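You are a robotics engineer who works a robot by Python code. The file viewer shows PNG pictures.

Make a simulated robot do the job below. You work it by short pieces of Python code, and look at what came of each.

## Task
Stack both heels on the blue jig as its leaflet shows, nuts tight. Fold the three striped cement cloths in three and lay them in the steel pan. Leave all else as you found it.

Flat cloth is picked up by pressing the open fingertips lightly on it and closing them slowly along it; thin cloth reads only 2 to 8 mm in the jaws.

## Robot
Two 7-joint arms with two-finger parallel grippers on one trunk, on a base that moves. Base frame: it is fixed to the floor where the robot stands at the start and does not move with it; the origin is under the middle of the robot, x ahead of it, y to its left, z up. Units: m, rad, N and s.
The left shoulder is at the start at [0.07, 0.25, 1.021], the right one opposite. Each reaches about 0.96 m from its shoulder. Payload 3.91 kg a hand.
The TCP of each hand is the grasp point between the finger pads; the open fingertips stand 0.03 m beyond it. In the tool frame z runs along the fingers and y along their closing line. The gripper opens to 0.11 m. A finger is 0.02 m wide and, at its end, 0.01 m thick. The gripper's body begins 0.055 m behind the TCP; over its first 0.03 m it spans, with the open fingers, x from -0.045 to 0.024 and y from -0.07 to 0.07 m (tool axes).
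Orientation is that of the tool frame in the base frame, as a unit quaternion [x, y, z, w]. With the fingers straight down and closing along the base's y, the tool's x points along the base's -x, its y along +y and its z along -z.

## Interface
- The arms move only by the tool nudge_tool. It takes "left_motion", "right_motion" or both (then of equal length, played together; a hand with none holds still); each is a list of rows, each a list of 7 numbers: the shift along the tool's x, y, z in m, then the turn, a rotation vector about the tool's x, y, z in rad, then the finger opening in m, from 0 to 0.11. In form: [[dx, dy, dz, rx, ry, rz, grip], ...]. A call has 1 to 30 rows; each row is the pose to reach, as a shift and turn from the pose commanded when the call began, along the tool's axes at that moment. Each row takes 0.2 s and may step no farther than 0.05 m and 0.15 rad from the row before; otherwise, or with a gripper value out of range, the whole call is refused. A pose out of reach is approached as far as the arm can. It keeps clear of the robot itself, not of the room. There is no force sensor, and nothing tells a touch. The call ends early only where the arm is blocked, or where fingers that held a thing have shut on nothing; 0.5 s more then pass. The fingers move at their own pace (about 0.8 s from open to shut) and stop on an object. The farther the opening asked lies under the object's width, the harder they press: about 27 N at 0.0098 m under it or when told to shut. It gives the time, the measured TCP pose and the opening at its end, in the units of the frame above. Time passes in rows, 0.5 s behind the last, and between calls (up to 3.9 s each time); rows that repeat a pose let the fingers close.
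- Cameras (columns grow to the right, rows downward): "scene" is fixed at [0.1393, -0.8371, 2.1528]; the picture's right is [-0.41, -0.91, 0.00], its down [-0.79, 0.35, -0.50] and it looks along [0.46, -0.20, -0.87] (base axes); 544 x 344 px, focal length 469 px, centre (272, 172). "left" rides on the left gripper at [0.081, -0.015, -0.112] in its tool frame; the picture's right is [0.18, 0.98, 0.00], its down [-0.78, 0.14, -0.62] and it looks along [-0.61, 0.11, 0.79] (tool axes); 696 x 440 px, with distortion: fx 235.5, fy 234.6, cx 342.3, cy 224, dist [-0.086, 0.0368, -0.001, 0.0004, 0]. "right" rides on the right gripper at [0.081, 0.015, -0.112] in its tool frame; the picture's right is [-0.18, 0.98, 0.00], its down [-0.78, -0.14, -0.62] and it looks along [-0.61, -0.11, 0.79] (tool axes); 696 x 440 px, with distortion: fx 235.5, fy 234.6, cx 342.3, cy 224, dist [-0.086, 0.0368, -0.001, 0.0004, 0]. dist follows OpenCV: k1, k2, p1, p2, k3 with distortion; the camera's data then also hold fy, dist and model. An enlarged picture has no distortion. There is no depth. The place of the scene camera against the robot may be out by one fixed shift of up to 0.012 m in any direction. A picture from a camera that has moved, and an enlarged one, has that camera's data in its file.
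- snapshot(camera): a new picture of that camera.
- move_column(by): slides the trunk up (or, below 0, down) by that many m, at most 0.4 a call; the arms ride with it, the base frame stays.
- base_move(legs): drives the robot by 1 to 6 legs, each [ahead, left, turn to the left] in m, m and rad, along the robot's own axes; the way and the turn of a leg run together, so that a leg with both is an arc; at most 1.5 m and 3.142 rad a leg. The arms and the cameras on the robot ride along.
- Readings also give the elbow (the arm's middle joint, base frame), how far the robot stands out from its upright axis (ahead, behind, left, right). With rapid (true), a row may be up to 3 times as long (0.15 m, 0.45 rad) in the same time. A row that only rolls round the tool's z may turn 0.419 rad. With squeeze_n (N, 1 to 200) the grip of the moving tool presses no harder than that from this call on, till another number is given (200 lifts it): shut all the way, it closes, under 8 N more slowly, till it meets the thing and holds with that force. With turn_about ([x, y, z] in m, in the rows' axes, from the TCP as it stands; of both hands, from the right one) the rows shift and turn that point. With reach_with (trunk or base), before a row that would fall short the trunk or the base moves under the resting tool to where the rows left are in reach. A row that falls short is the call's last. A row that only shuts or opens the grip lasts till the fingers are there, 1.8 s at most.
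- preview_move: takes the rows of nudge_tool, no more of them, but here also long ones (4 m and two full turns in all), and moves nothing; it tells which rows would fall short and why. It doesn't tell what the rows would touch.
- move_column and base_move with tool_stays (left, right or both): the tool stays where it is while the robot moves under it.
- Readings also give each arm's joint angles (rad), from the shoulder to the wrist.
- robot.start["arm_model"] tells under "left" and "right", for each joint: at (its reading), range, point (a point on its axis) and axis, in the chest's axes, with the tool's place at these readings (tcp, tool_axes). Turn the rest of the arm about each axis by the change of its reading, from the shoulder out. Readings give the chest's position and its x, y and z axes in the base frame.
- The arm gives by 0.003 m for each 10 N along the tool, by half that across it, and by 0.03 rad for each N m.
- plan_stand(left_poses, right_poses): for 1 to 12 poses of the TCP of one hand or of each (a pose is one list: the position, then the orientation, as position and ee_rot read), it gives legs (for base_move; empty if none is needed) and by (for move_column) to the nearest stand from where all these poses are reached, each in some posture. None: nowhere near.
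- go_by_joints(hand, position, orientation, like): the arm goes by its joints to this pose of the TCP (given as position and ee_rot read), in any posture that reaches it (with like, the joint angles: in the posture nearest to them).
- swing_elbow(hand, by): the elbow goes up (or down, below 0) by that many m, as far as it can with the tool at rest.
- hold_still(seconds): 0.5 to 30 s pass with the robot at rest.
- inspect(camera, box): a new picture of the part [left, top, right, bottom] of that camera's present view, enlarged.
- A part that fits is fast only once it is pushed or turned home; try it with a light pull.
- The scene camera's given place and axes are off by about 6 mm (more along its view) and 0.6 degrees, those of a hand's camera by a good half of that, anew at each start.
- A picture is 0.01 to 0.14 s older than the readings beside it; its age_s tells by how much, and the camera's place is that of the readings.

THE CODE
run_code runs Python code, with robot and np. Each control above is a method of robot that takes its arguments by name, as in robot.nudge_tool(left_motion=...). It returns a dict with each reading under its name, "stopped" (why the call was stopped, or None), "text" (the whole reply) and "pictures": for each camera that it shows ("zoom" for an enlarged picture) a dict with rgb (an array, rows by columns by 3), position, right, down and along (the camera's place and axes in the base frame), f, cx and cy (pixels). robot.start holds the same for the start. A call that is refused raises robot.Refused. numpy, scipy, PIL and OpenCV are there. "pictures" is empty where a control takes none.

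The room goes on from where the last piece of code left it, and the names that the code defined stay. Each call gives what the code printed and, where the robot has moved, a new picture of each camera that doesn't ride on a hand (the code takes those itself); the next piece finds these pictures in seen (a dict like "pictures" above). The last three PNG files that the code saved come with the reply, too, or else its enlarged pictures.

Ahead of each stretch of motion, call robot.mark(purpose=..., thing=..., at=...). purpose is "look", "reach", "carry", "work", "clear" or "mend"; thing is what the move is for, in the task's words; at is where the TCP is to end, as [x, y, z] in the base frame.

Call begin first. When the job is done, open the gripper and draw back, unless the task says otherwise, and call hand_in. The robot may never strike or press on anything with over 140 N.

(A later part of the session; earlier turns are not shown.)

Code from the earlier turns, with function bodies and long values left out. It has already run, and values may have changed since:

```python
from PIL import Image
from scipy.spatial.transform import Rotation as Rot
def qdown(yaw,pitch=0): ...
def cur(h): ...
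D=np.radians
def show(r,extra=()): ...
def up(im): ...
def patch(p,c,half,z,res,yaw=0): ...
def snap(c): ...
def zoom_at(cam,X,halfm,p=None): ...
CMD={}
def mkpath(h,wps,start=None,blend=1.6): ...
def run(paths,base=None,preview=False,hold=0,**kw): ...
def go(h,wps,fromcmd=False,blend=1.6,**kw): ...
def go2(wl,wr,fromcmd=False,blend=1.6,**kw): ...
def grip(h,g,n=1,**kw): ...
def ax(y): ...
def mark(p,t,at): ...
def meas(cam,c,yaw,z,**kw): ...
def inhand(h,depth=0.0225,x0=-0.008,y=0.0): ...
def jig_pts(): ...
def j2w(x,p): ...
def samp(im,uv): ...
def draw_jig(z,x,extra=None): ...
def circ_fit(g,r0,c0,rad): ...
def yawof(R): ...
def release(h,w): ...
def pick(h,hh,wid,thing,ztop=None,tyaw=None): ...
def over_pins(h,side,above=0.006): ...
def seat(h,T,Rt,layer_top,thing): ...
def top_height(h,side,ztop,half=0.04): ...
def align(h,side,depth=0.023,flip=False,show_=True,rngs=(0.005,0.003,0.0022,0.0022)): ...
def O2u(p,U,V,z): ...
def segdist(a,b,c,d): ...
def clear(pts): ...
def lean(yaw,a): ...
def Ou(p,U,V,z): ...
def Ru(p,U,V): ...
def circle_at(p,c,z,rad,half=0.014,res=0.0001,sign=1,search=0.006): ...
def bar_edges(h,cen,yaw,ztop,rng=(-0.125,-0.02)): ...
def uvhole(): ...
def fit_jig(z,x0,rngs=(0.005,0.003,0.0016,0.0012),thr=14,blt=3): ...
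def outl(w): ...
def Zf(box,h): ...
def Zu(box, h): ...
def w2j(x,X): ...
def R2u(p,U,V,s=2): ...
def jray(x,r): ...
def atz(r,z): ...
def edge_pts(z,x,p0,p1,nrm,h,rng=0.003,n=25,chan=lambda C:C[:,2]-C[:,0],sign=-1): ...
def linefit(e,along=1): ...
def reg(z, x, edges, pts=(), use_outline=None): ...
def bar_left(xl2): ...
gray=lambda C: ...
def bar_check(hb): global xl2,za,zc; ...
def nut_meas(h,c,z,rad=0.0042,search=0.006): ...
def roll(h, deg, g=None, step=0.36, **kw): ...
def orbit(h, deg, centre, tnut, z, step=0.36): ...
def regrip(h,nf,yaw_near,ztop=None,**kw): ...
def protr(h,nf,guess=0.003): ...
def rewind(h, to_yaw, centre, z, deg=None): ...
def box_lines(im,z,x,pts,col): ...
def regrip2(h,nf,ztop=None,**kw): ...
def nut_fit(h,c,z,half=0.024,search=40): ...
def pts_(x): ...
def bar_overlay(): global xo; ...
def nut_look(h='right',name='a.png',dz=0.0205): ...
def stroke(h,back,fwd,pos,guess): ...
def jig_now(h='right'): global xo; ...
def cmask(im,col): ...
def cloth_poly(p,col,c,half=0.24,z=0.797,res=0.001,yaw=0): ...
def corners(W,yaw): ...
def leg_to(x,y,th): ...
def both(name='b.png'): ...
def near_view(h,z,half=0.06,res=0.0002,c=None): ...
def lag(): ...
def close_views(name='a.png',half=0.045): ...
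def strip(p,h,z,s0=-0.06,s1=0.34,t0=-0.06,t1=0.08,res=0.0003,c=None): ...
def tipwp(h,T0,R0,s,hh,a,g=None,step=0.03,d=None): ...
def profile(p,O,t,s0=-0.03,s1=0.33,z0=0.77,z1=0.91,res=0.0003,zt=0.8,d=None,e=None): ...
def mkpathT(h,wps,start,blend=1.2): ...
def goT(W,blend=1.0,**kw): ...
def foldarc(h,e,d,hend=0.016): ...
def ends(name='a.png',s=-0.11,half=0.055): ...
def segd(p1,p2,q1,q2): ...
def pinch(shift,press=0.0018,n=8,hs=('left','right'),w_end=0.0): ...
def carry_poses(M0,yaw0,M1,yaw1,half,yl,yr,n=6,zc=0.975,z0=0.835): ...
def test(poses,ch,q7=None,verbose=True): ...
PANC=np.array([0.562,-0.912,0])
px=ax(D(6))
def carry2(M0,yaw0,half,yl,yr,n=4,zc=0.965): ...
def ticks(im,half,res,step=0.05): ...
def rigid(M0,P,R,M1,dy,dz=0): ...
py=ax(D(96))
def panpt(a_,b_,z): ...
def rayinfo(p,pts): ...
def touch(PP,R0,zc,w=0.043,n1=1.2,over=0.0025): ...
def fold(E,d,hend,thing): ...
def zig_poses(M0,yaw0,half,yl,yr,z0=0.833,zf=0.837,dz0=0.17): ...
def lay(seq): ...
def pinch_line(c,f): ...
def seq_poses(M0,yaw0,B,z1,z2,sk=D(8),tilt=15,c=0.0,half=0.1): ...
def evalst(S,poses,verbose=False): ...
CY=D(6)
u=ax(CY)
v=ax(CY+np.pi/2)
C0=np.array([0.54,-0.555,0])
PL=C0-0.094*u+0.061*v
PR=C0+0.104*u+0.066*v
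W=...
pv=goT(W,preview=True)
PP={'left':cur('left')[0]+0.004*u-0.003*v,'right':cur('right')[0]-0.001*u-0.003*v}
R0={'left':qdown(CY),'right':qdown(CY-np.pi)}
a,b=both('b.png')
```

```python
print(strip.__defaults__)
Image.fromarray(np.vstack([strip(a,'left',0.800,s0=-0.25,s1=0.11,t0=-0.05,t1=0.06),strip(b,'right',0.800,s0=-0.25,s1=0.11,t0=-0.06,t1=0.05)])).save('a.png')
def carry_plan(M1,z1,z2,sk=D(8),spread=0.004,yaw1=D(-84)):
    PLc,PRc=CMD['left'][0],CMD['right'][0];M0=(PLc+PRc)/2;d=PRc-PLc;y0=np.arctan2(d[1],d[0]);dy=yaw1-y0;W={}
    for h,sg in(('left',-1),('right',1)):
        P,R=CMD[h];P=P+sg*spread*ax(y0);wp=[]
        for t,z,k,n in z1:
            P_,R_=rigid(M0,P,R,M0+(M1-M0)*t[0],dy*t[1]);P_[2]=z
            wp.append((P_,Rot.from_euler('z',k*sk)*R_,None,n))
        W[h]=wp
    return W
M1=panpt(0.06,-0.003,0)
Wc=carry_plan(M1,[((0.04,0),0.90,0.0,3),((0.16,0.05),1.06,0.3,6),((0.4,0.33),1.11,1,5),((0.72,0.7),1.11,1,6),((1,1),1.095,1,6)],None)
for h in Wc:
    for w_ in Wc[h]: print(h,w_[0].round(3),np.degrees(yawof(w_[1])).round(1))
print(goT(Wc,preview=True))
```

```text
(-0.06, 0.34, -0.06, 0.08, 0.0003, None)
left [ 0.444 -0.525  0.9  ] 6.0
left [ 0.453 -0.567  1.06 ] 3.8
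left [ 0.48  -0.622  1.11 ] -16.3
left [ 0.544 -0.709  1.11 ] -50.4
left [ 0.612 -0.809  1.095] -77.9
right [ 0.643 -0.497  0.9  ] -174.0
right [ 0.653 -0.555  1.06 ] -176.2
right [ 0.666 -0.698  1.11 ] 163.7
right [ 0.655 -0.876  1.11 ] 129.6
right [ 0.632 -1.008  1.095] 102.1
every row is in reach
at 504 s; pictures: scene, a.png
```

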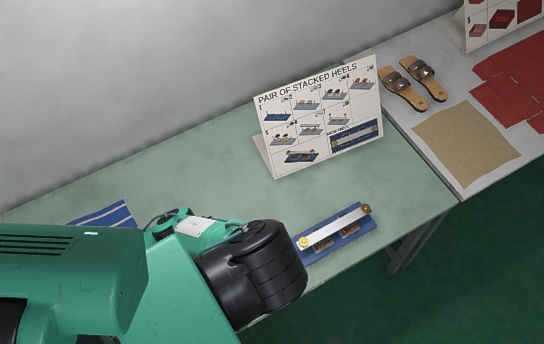

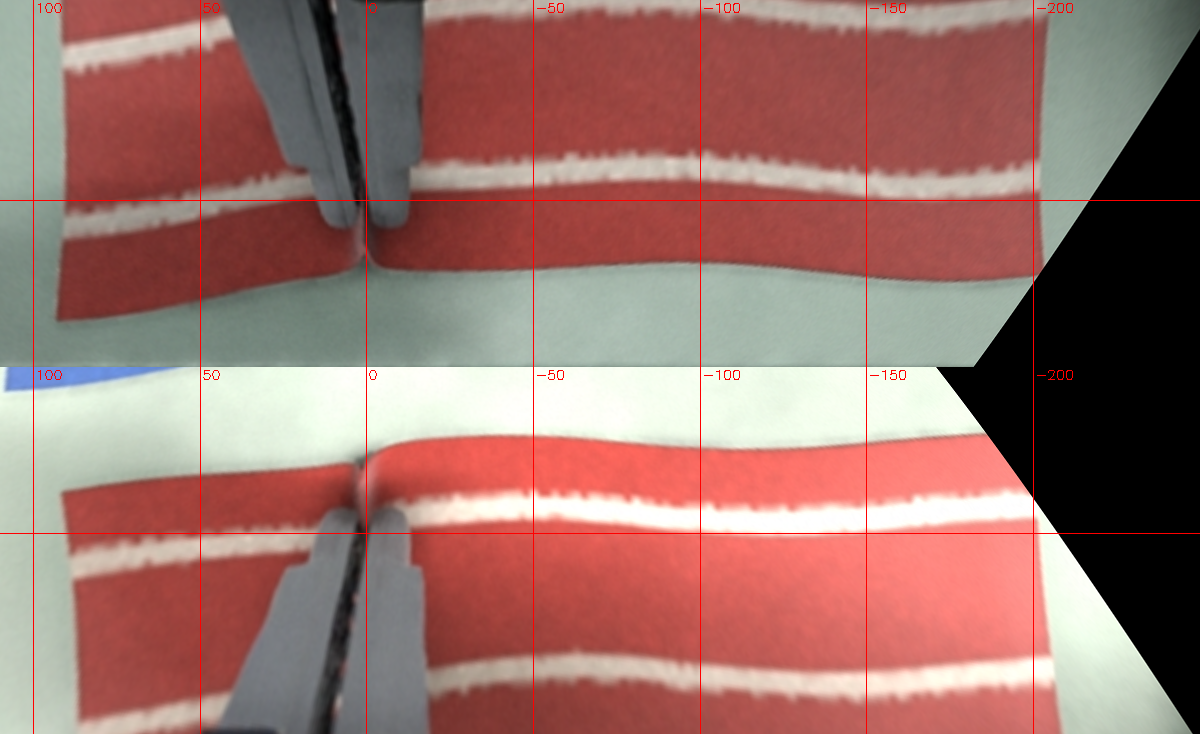

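```python
Wc=carry_plan(M1,[((0.04,0),0.90,0.0,3),((0.16,0.05),1.06,0.3,6),((0.4,0.33),1.11,1,5),((0.72,0.7),1.11,1,6),((1,1),1.095,1,6)],None,spread=0.001)
mark('carry','red cement cloth',Wc['left'][-1][0])
r=goT(Wc);show(r);lag()
a,b=both('b.png')
```

```text
t 510.3 stopped None
left [ 0.6111 -0.814   1.0955] ypr [-77.8  -0.1   0.4] w 0.0023 q [ 1.24 -0.14 -1.82  1.7  -1.94  1.42 -2.74] elb [ 0.66 -0.45  1.35]
right [ 0.6325 -1.0067  1.0943] ypr [102.1  -0.1   0.1] w 0.0023 q [ 0.59  1.43 -1.22  2.32 -2.11  1.22  2.48] elb [ 0.46 -1.31  1.42]
base [0.2469, -0.6846, 0.157] chest [0.2515, -0.6919, 1.4815]
left lag mm [-0.7 -2.   0.5] w 0.0023
right lag mm [ 0.3 -1.2 -0.7] w 0.0023
at 511 s; pictures: scene, b.png
```

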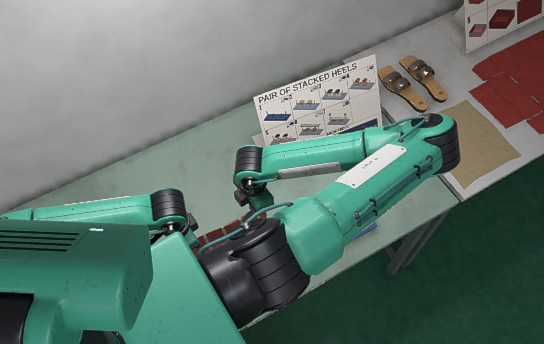

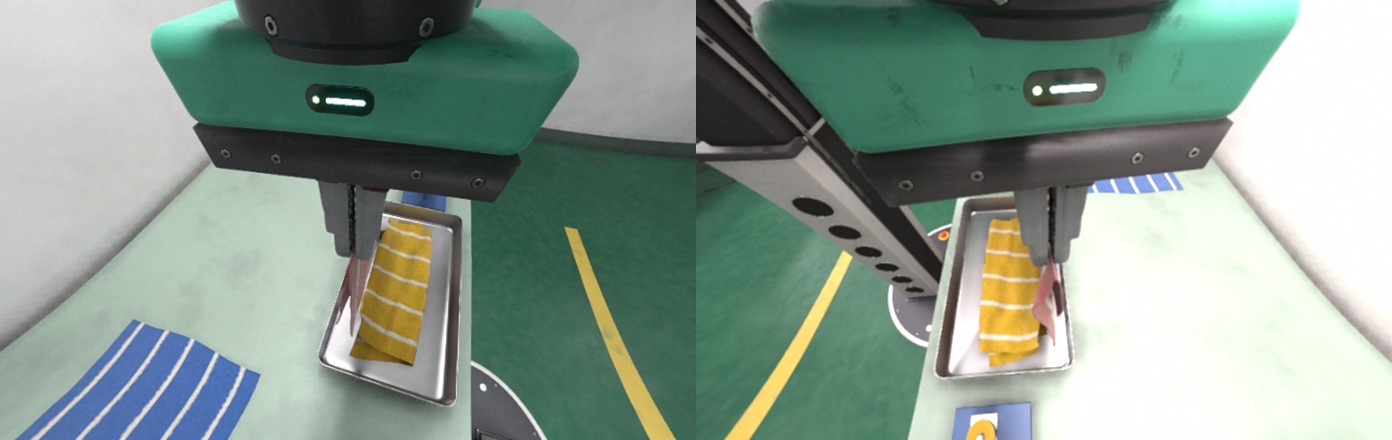

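```python
ims=[]
for h in('left','right'):
    P,R=cur(h);zz=zoom_at(h,P+[0,0,-0.16],0.11);ims.append(up(zz['rgb'])[:440,:696])
Image.fromarray(np.hstack(ims)).save('c.png')
ims=[]
for p in (a,b):
    im,w=patch(p,PANC,0.2,0.845,0.0006,D(6));ims.append(ticks(im,0.2,0.0006))
Image.fromarray(np.hstack(ims)).save('a.png')
zz=robot.inspect(camera='scene',box=[170,170,310,260]);Image.fromarray(zz['pictures']['zoom']['rgb']).save('d.png')
```

```text
at 512 s; pictures: c.png, a.png, d.png
```

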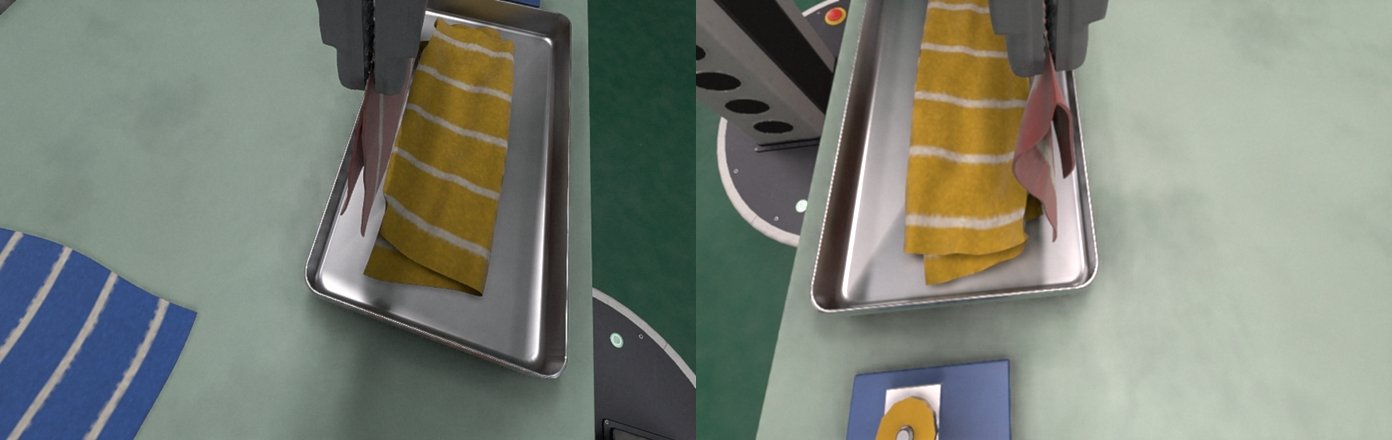

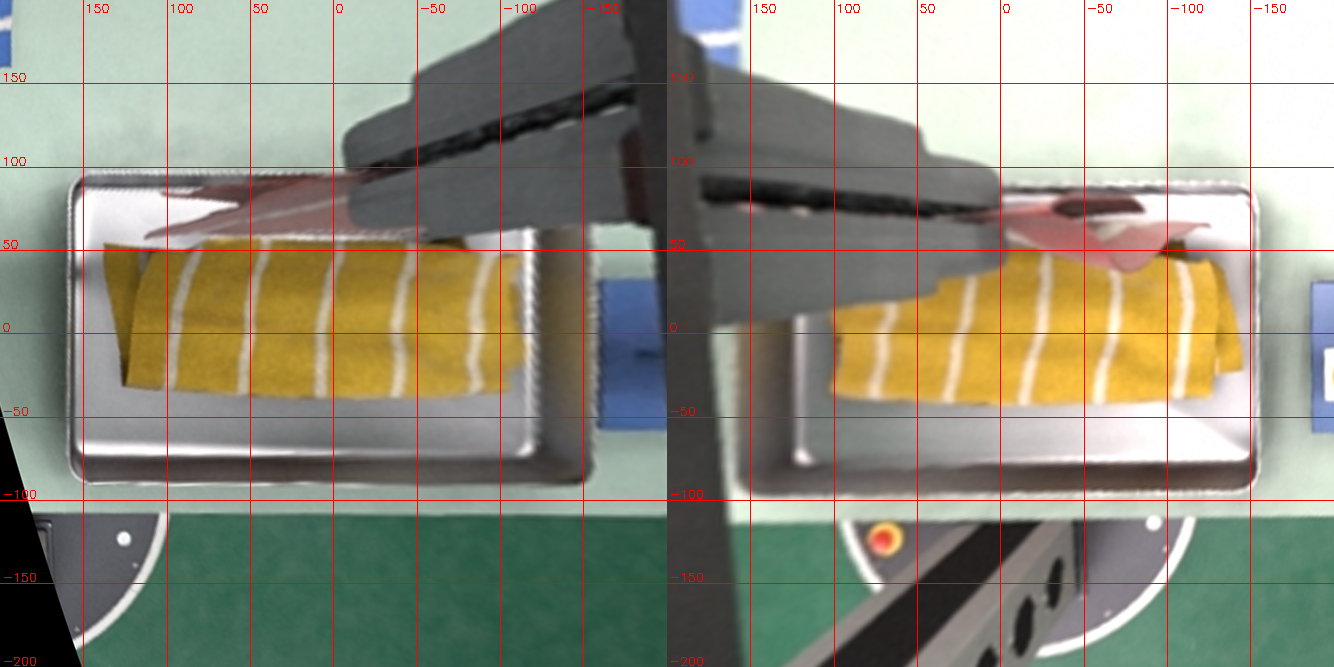

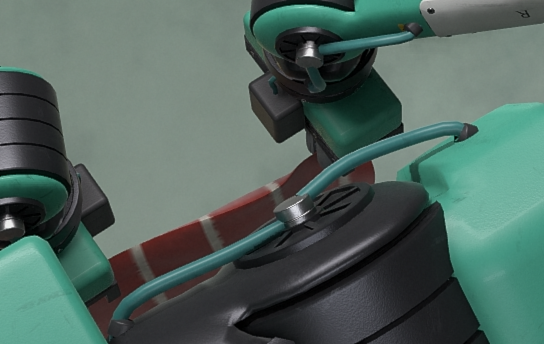

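```python
PY={'left':0.101,'right':-0.100};DX={'left':0.002,'right':-0.003};ZF={'left':0.845,'right':0.844}
WA=lay([(0.060,0.218,3),(0.001,0.158,4),(-0.056,0.103,4)])
pv=goT(WA,preview=True);print(pv)
if 'every row' in str(pv):
    mark('work','red cement cloth',WA['left'][-1][0])
    r=goT(WA,blend=0.7);show(r);lag()
    a,b=both('b.png')
    ims=[]
    for h in('left','right'):
        P,R=cur(h);zz=zoom_at(h,P+[0.03,0,-0.10],0.11);ims.append(up(zz['rgb'])[:440,:696])
    Image.fromarray(np.hstack(ims)).save('c.png')
    ims=[]
    for p in (a,b):
        im,w=patch(p,PANC,0.2,0.815,0.0006,D(6));ims.append(ticks(im,0.2,0.0006))
    Image.fromarray(np.hstack(ims)).save('a.png')
```

```text
every row is in reach
t 514.9 stopped None
left [ 0.4976 -0.8204  0.948 ] ypr [-77.8  -0.4   0.4] w 0.0023 q [ 0.96 -0.2  -2.08  1.62 -2.22  1.29 -2.57] elb [ 0.6  -0.48  1.25]
right [ 0.513  -1.0172  0.9465] ypr [102.1  -0.5  -0.1] w 0.0023 q [ 0.24  1.32 -1.4   2.19 -2.64  0.94  2.74] elb [ 0.44 -1.3   1.37]
base [0.2469, -0.6846, 0.157] chest [0.2507, -0.6916, 1.4811]
left lag mm [-0.1 -3.2  0. ] w 0.0023
right lag mm [-0.8  0.4 -0.5] w 0.0023
at 515 s; pictures: scene, b.png, c.png, a.png
```

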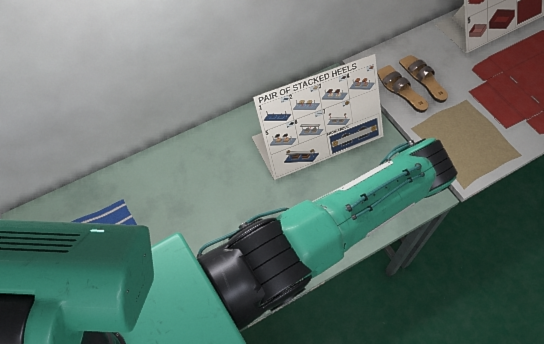

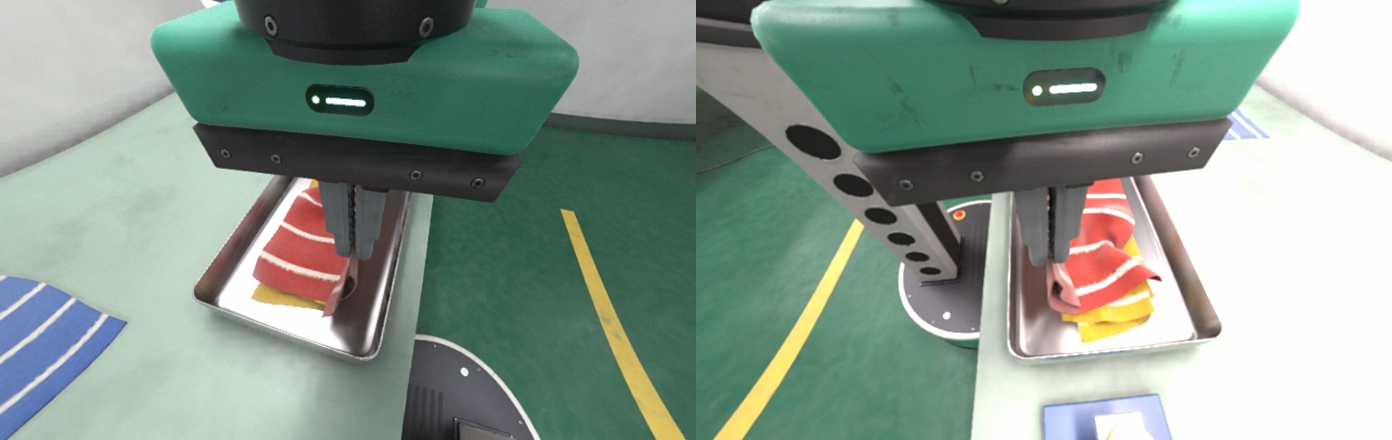

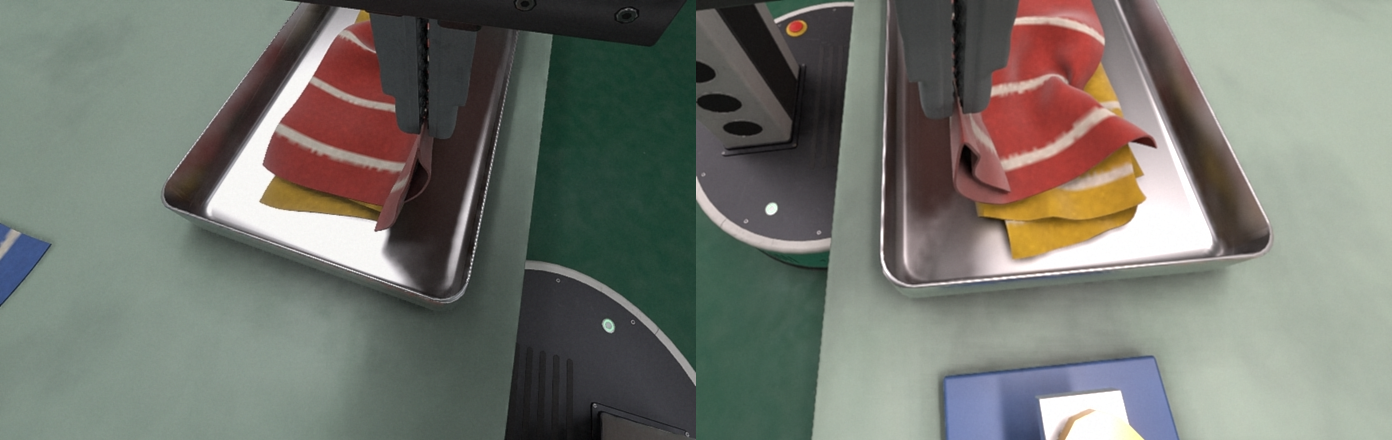

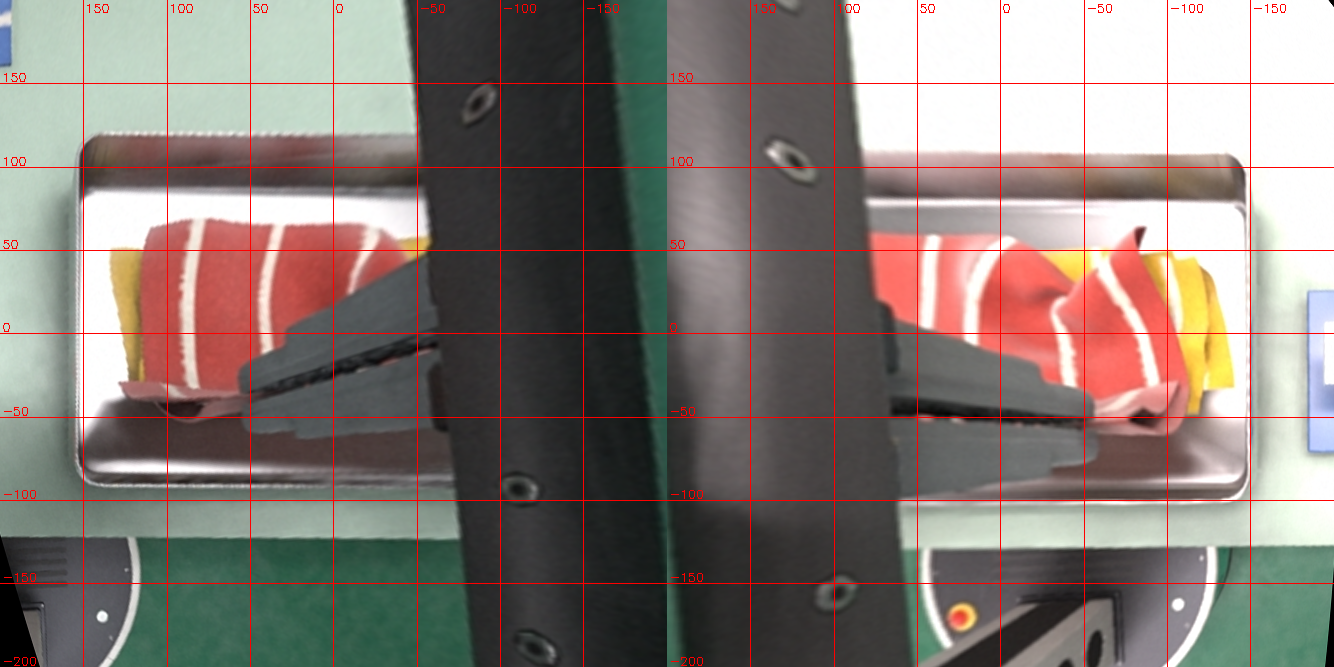

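```python
WU=lay([(-0.005,0.165,3),(0.056,0.232,4)])
mark('mend','red cement cloth',WU['left'][-1][0])
r=goT(WU,blend=0.7);show(r);lag()
a,b=both('b.png')
ims=[]
for h in('left','right'):
    P,R=cur(h);zz=zoom_at(h,P+[0,0,-0.14],0.09);ims.append(up(zz['rgb'])[:440,:696])
Image.fromarray(np.hstack(ims)).save('c.png')
zz=robot.inspect(camera='scene',box=[170,170,310,260]);Image.fromarray(zz['pictures']['zoom']['rgb']).save('d.png')
```

```text
t 517.1 stopped None
left [ 0.6087 -0.8077  1.0766] ypr [-77.8  -0.2   0.3] w 0.0023 q [ 1.21 -0.13 -1.85  1.7  -1.97  1.4  -2.74] elb [ 0.65 -0.44  1.34]
right [ 0.6255 -1.0057  1.075 ] ypr [102.1  -0.4   0. ] w 0.0023 q [ 0.5   1.41 -1.18  2.3  -2.16  1.19  2.49] elb [ 0.46 -1.3   1.41]
base [0.2469, -0.6846, 0.157] chest [0.252, -0.6914, 1.4815]
left lag mm [-0.4 -2.2 -0.4] w 0.0023
right lag mm [ 0.3  0.2 -1. ] w 0.0023
at 519 s; pictures: scene, b.png, c.png, d.png
```

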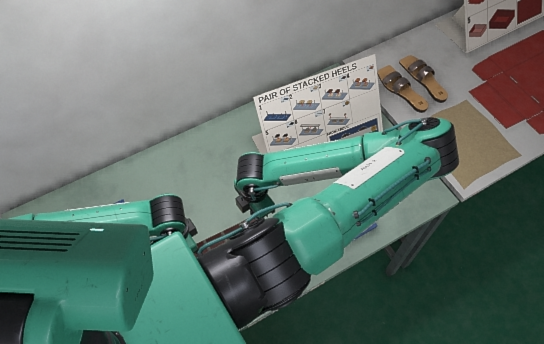

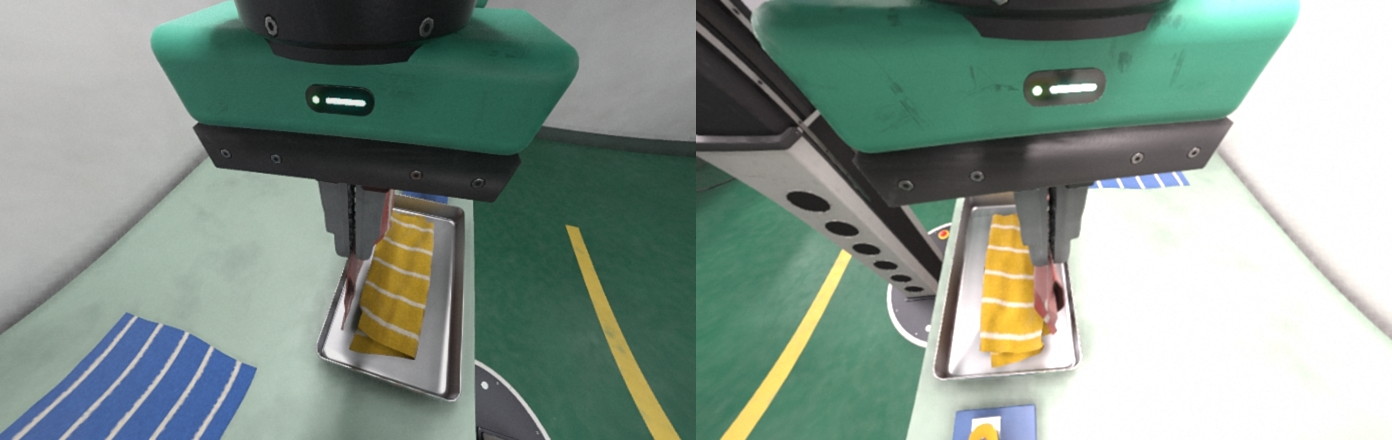

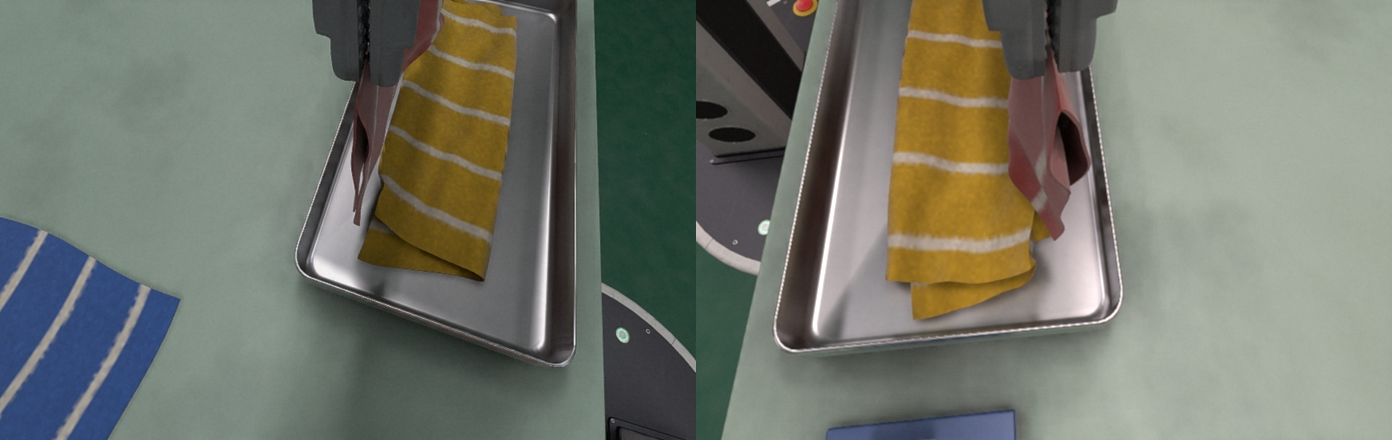

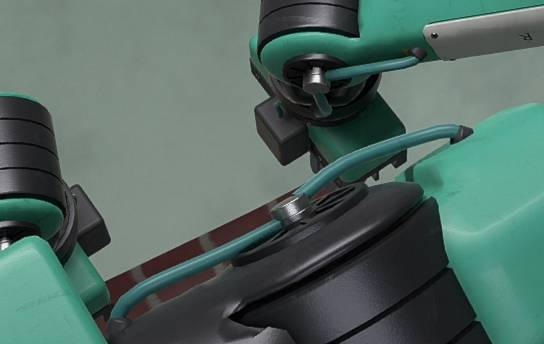

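```python
ims=[]
for p in (a,b):
    im,w=patch(p,PANC+0.05*px,0.16,0.842,0.0005,D(6));ims.append(ticks(im,0.16,0.0005,0.02)[160:480])
ims2=[]
for h in('left','right'):
    P,R=cur(h);zz=zoom_at(h,P+[0,0,-0.12],0.05);ims2.append(up(zz['rgb'])[:440,:640])
Image.fromarray(np.vstack([np.hstack(ims),np.hstack(ims2)])).save('a.png')
```

```text
at 523 s; pictures: a.png
```

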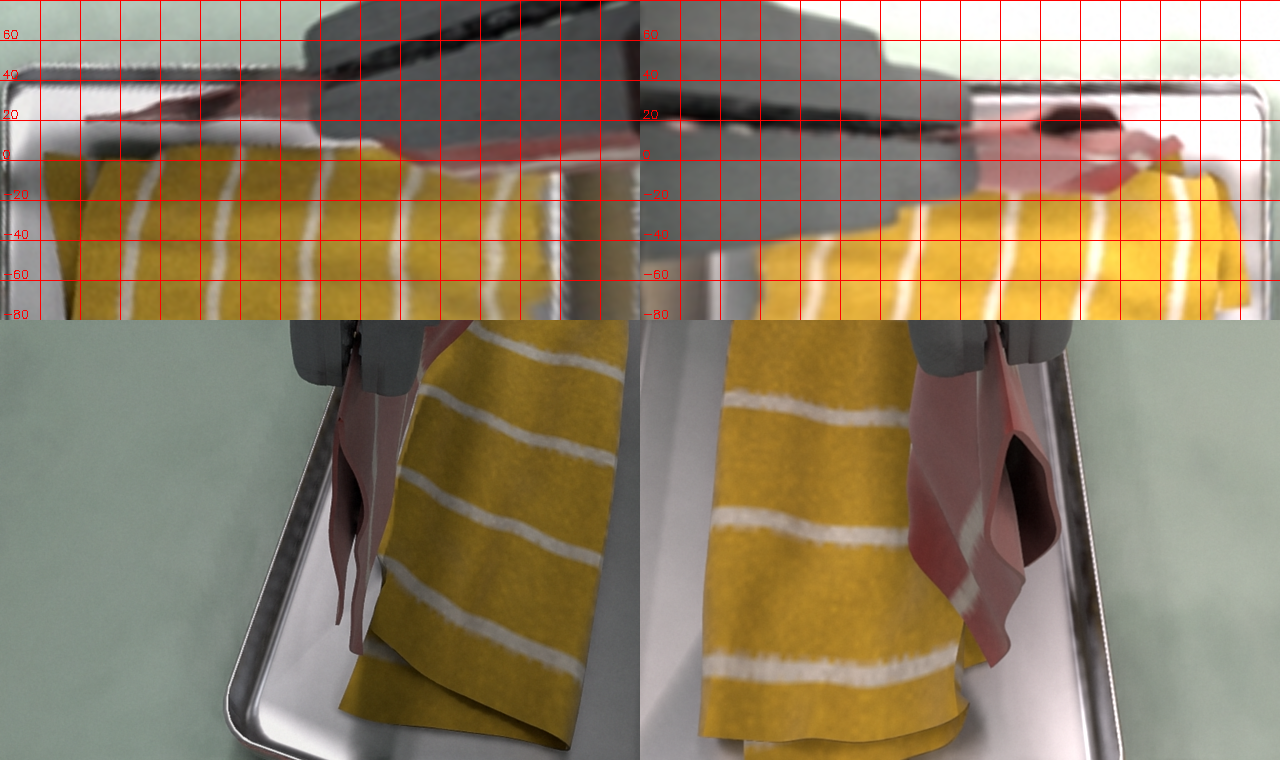

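```python
def lean(h,deg,axis,shift=np.zeros(3),n=3):
    P,R=CMD[h];T=P+R.apply([0,0,0.022]);R1=Rot.from_rotvec(D(deg)*axis)*R
    return [(T+shift-R1.apply([0,0,0.022]),R1,None,n)]
W={'left':lean('left',3,px),'right':lean('right',-9,px,-0.002*py)}
pv=goT(W,preview=True);print(pv)
def hemview():
    global a,b
    a,b=snap('left'),snap('right');ims=[]
    for p in (a,b):
        im,w=patch(p,PANC+0.05*px,0.16,0.842,0.0005,D(6));ims.append(ticks(im,0.16,0.0005,0.02)[160:480])
    ims2=[]
    for h in('left','right'):
        P,R=cur(h);zz=zoom_at(h,P+[0,0,-0.12],0.06);ims2.append(up(zz['rgb'])[:440,:640])
    Image.fromarray(np.vstack([np.hstack(ims),np.hstack(ims2)])).save('a.png')
if 'every row' in str(pv):
    r=goT(W);show(r);lag();hemview()
```

```text
every row is in reach
t 526.7 stopped None
left [ 0.6092 -0.8091  1.0769] ypr [-77.8   2.4   0.3] w 0.0023 q [ 1.22 -0.15 -1.85  1.66 -1.94  1.43 -2.75] elb [ 0.65 -0.45  1.34]
right [ 0.6243 -1.0033  1.0749] ypr [102.2   8.2   0.7] w 0.0023 q [ 0.57  1.33 -1.26  2.32 -2.27  1.39  2.59] elb [ 0.48 -1.3   1.39]
base [0.2469, -0.6846, 0.157] chest [0.2517, -0.6914, 1.4815]
left lag mm [-0.  -2.5 -0.1] w 0.0023
right lag mm [-0.7  1.2 -0.8] w 0.0023
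at 527 s; pictures: scene, a.png
```

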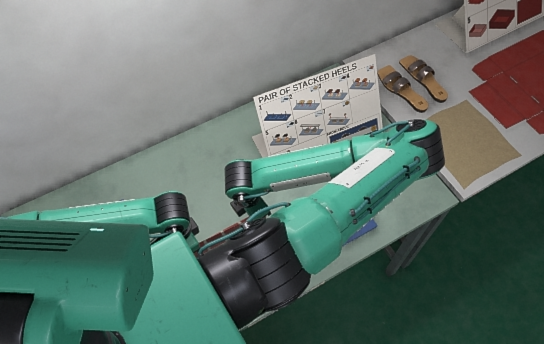

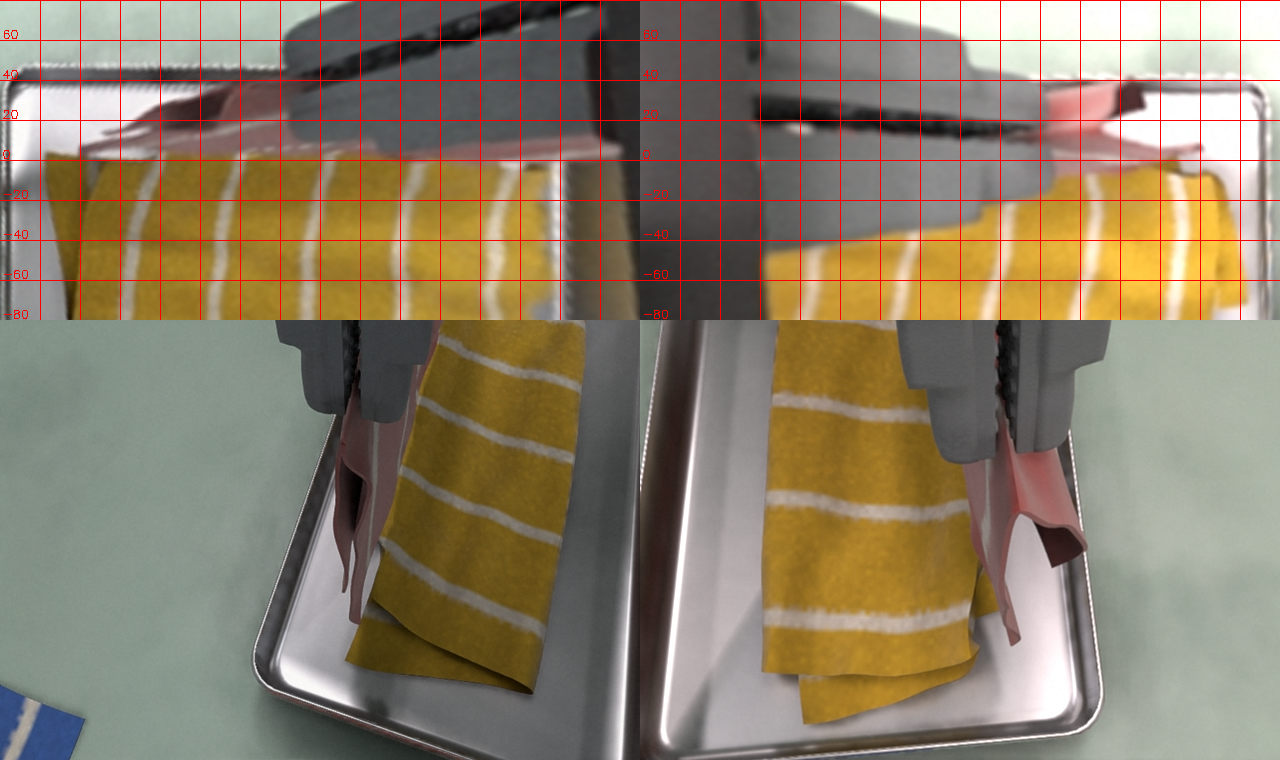

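```python
PY={h:float((CMD[h][0]-PANC)@py) for h in CMD};print(PY)
WA=lay([(0.059,0.214,2),(0.001,0.158,4),(-0.055,0.104,4)])
R5=Rot.from_rotvec(D(4)*px)*CMD['right'][1]
w_=WA['right'][-1];WA['right'][-1]=(w_[0]-0.001*py,R5,None,4)
pv=goT(WA,preview=True);print(pv)
def panview(z=0.815,off=(0.03,0,-0.10)):
    global a,b
    a,b=snap('left'),snap('right');ims=[]
    for h in('left','right'):
        P,R=cur(h);zz=zoom_at(h,P+np.array(off),0.10);ims.append(up(zz['rgb'])[:440,:696])
    Image.fromarray(np.hstack(ims)).save('c.png')
    ims=[]
    for p in (a,b):
        im,w=patch(p,PANC,0.2,z,0.0006,D(6));ims.append(ticks(im,0.2,0.0006))
    Image.fromarray(np.hstack(ims)).save('a.png')
if 'every row' in str(pv):
    mark('work','red cement cloth',WA['left'][-1][0])
    r=goT(WA,blend=0.7);show(r);lag();panview()
```

```text
{'left': 0.09984860896265535, 'right': -0.098558441769115}
every row is in reach
t 529.7 stopped None
left [ 0.4983 -0.8214  0.9491] ypr [-78.2   2.4   0.4] w 0.0023 q [ 0.97 -0.23 -2.09  1.6  -2.18  1.32 -2.59] elb [ 0.6  -0.49  1.26]
right [ 0.5137 -1.016   0.9473] ypr [102.2   4.4   0.3] w 0.0023 q [ 0.26  1.29 -1.42  2.21 -2.69  1.06  2.77] elb [ 0.45 -1.29  1.36]
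base [0.2469, -0.6846, 0.157] chest [0.2502, -0.6921, 1.4815]
left lag mm [-0.6 -3.2  0.1] w 0.0023
right lag mm [-1.   1.1 -0.7] w 0.0023
at 530 s; pictures: scene, c.png, a.png
```

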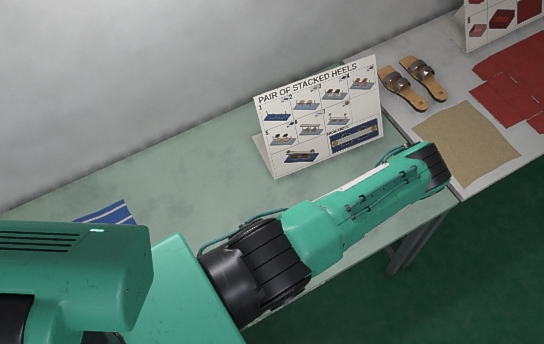

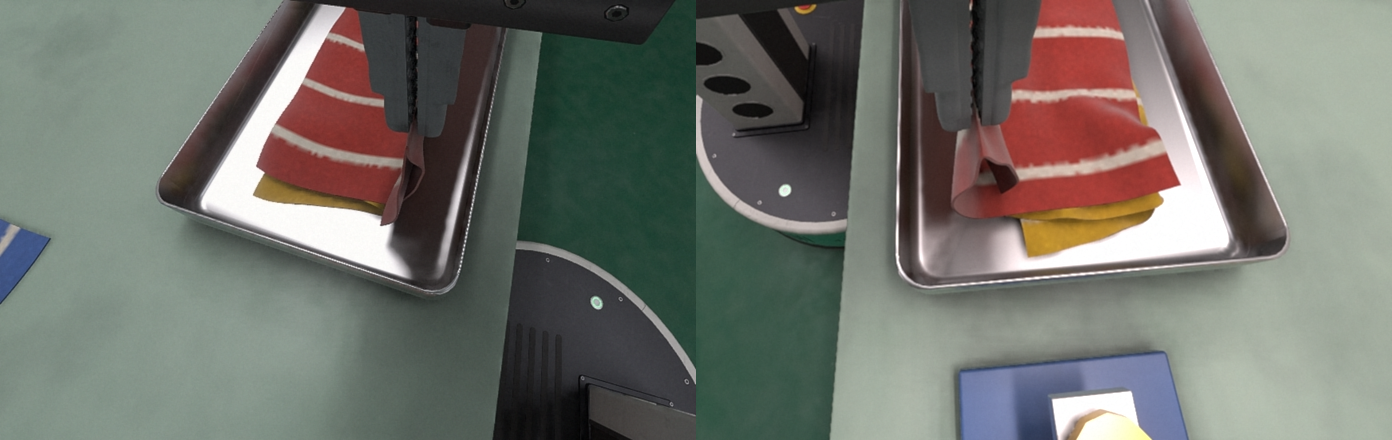

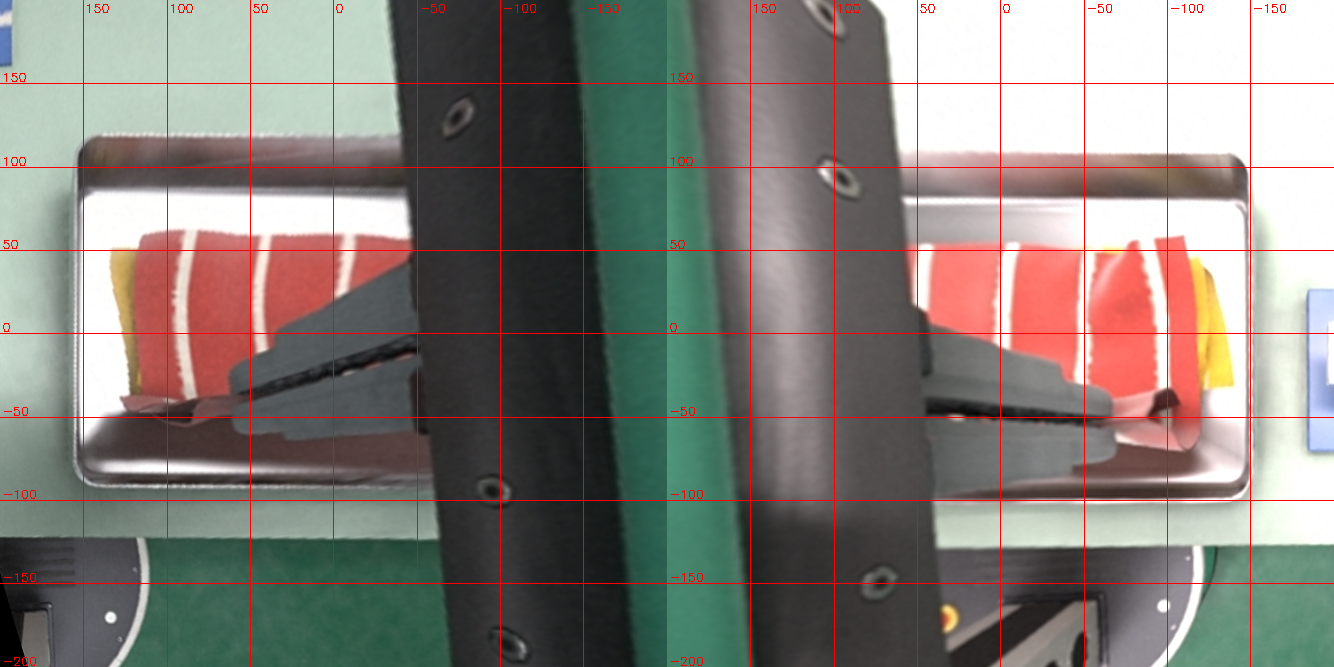

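```python
PY={h:float((CMD[h][0]-PANC)@py) for h in CMD}
ZF={'left':0.845,'right':0.846};DX={'left':0.002,'right':-0.002}
WB=lay([(-0.047,0.095,1.5),(-0.020,0.070,2.5),(0.012,0.040,2.5),(0.037,0.016,2.5)])
pv=goT(WB,preview=True);print(pv)
if 'every row' in str(pv):
    mark('work','red cement cloth',WB['left'][-1][0])
    r=goT(WB,blend=0.8);show(r);lag();panview(0.82,(-0.02,0,-0.04))
```

```text
every row is in reach
t 532.7 stopped None
left [ 0.59   -0.8118  0.8612] ypr [-78.2   2.5   0.3] w 0.0023 q [ 0.91 -0.24 -2.12  1.21 -2.12  1.12 -2.88] elb [ 0.59 -0.5   1.24]
right [ 0.6063 -1.0049  0.861 ] ypr [102.1   4.5   0.3] w 0.0023 q [ 0.37  1.07 -1.4   1.84 -2.53  1.    2.58] elb [ 0.48 -1.25  1.29]
base [0.2469, -0.6846, 0.157] chest [0.2512, -0.6916, 1.4815]
left lag mm [-0.3 -3.2  0.2] w 0.0023
right lag mm [-0.9  2.5 -1. ] w 0.0023
at 533 s; pictures: scene, c.png, a.png
```

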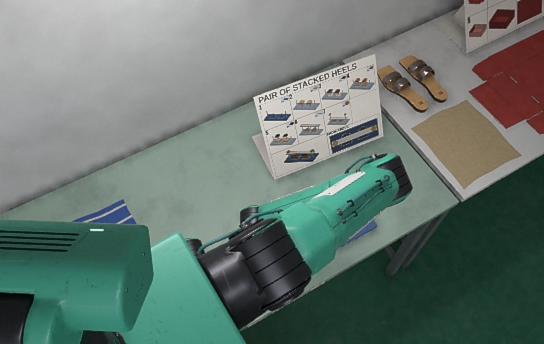

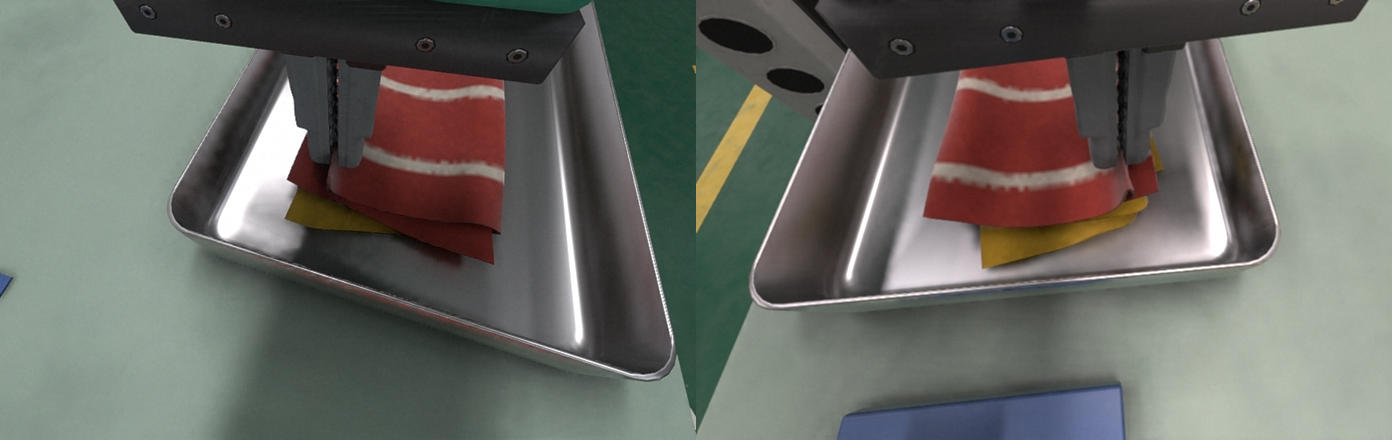

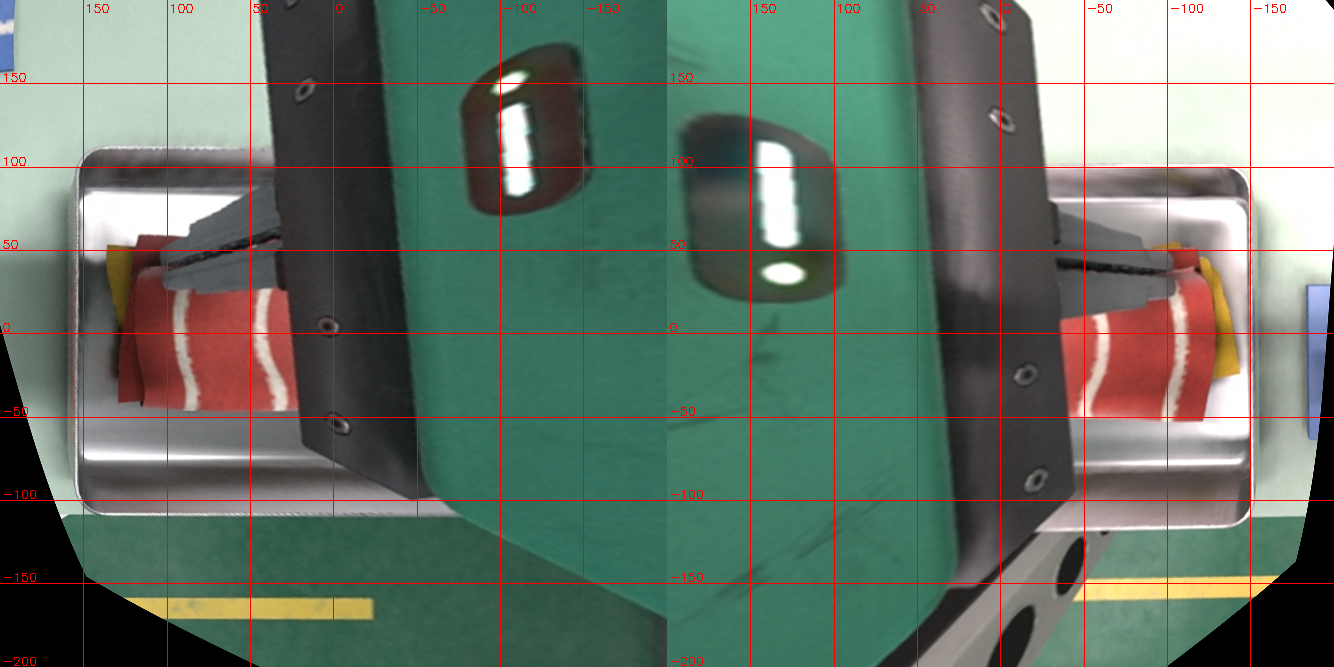

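```python
W={}
for h in('left','right'):
    P,R=CMD[h];R1=Rot.from_euler('z',D(4))*R
    W[h]=[(P+0.007*px+[0,0,-0.001],None,0.016,2),(P+0.008*px+[0,0,-0.001],None,0.016,1),(P+0.024*px+[0,0,-0.004],R1,None,3),(P+0.024*px+[0,0,-0.008],None,None,1)]
pv=goT(W,preview=True);print(pv)
if 'every row' in str(pv):
    mark('work','red cement cloth',W['left'][-1][0])
    r=goT(W,blend=0.5);show(r);lag();panview(0.82,(-0.02,0,-0.04))
```

```text
every row is in reach
t 535.2 stopped None
left [ 0.6142 -0.8082  0.8531] ypr [-73.9   3.2   0.5] w 0.0164 q [ 0.89 -0.25 -2.08  1.12 -2.1   1.12 -2.9 ] elb [ 0.58 -0.5   1.23]
right [ 0.6311 -1.0057  0.8532] ypr [106.2   4.9   0.5] w 0.016 q [ 0.42  1.04 -1.43  1.77 -2.49  0.98  2.48] elb [ 0.5  -1.24  1.28]
base [0.2469, -0.6846, 0.157] chest [0.2513, -0.6919, 1.4821]
left lag mm [-0.  -2.1  0.1] w 0.0164
right lag mm [ 0.  -0.9 -0.8] w 0.016
at 535 s; pictures: scene, c.png, a.png
```

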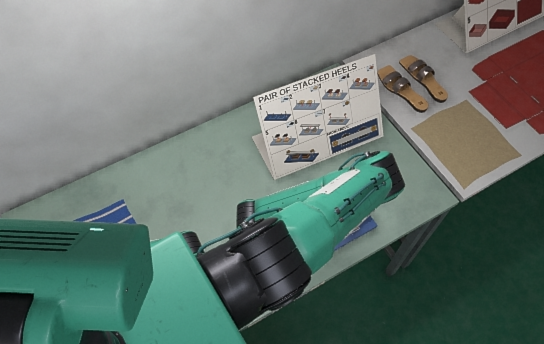

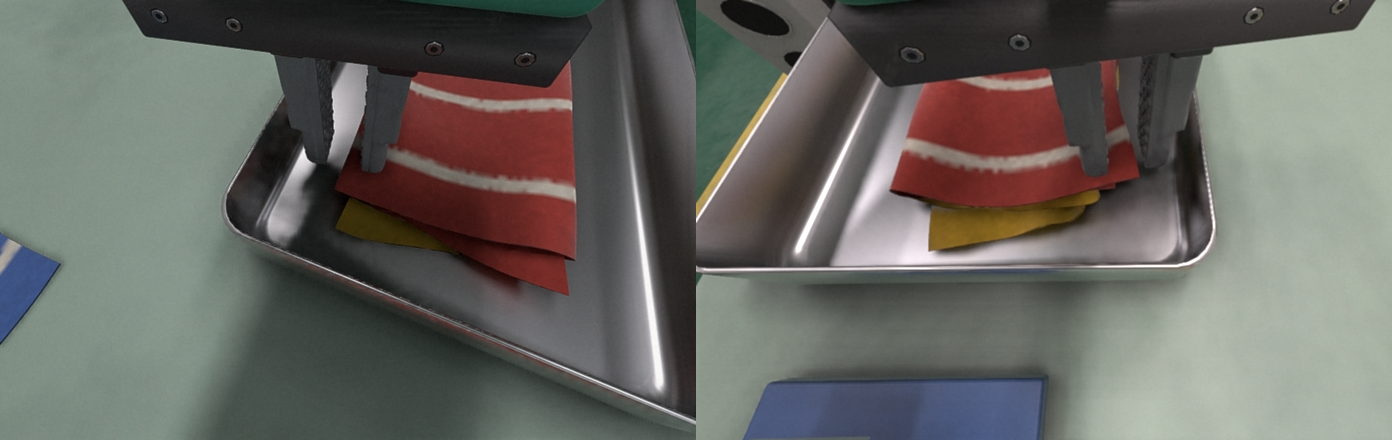

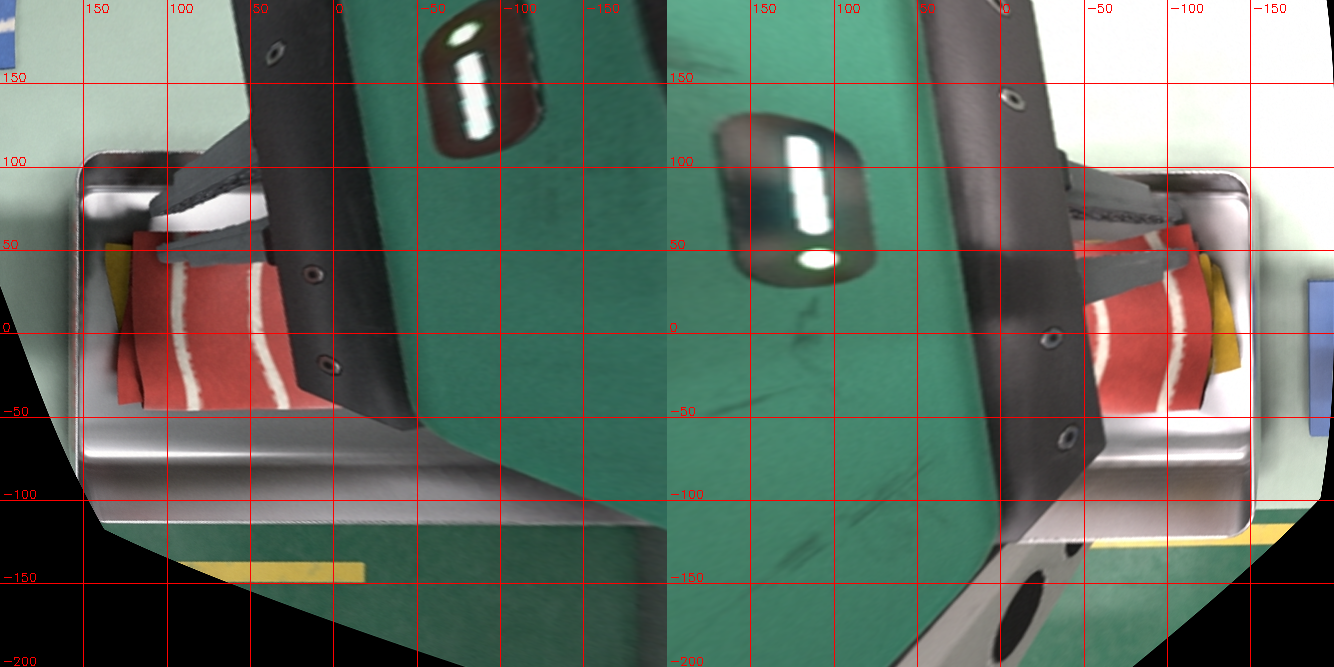

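```python
W={}
for h,yy in(('left',0),('right',-np.pi)):
    P,R=CMD[h]
    W[h]=[(P+[0,0,0.04]-0.003*px,None,None,1.5),(P+np.array([0.012 if h=='right' else -0.035,0.02,0.16]),qdown(D(-62)+yy),0.043,4)]
pv=goT(W,preview=True);print(pv)
if 'every row' in str(pv):
    mark('clear','red cement cloth',W['left'][-1][0])
    r=goT(W);show(r);lag();panview(0.825,(-0.05,0,-0.18))
```

```text
every row is in reach
t 537.1 stopped None
left [ 0.5785 -0.7877  1.0131] ypr [-62.   -0.1   0.1] w 0.0433 q [ 1.1  -0.09 -1.93  1.7  -2.1   1.35 -2.44] elb [ 0.63 -0.43  1.3 ]
right [ 0.6429 -0.9855  1.0133] ypr [118.    0.1  -0.1] w 0.0429 q [ 0.6   1.26 -1.36  2.15 -2.25  1.15  2.25] elb [ 0.49 -1.28  1.37]
base [0.2469, -0.6846, 0.157] chest [0.2514, -0.6914, 1.4813]
left lag mm [-0.7 -1.6  0.1] w 0.0433
right lag mm [-0.2 -0.7 -0.7] w 0.0429
at 537 s; pictures: scene, c.png, a.png
```

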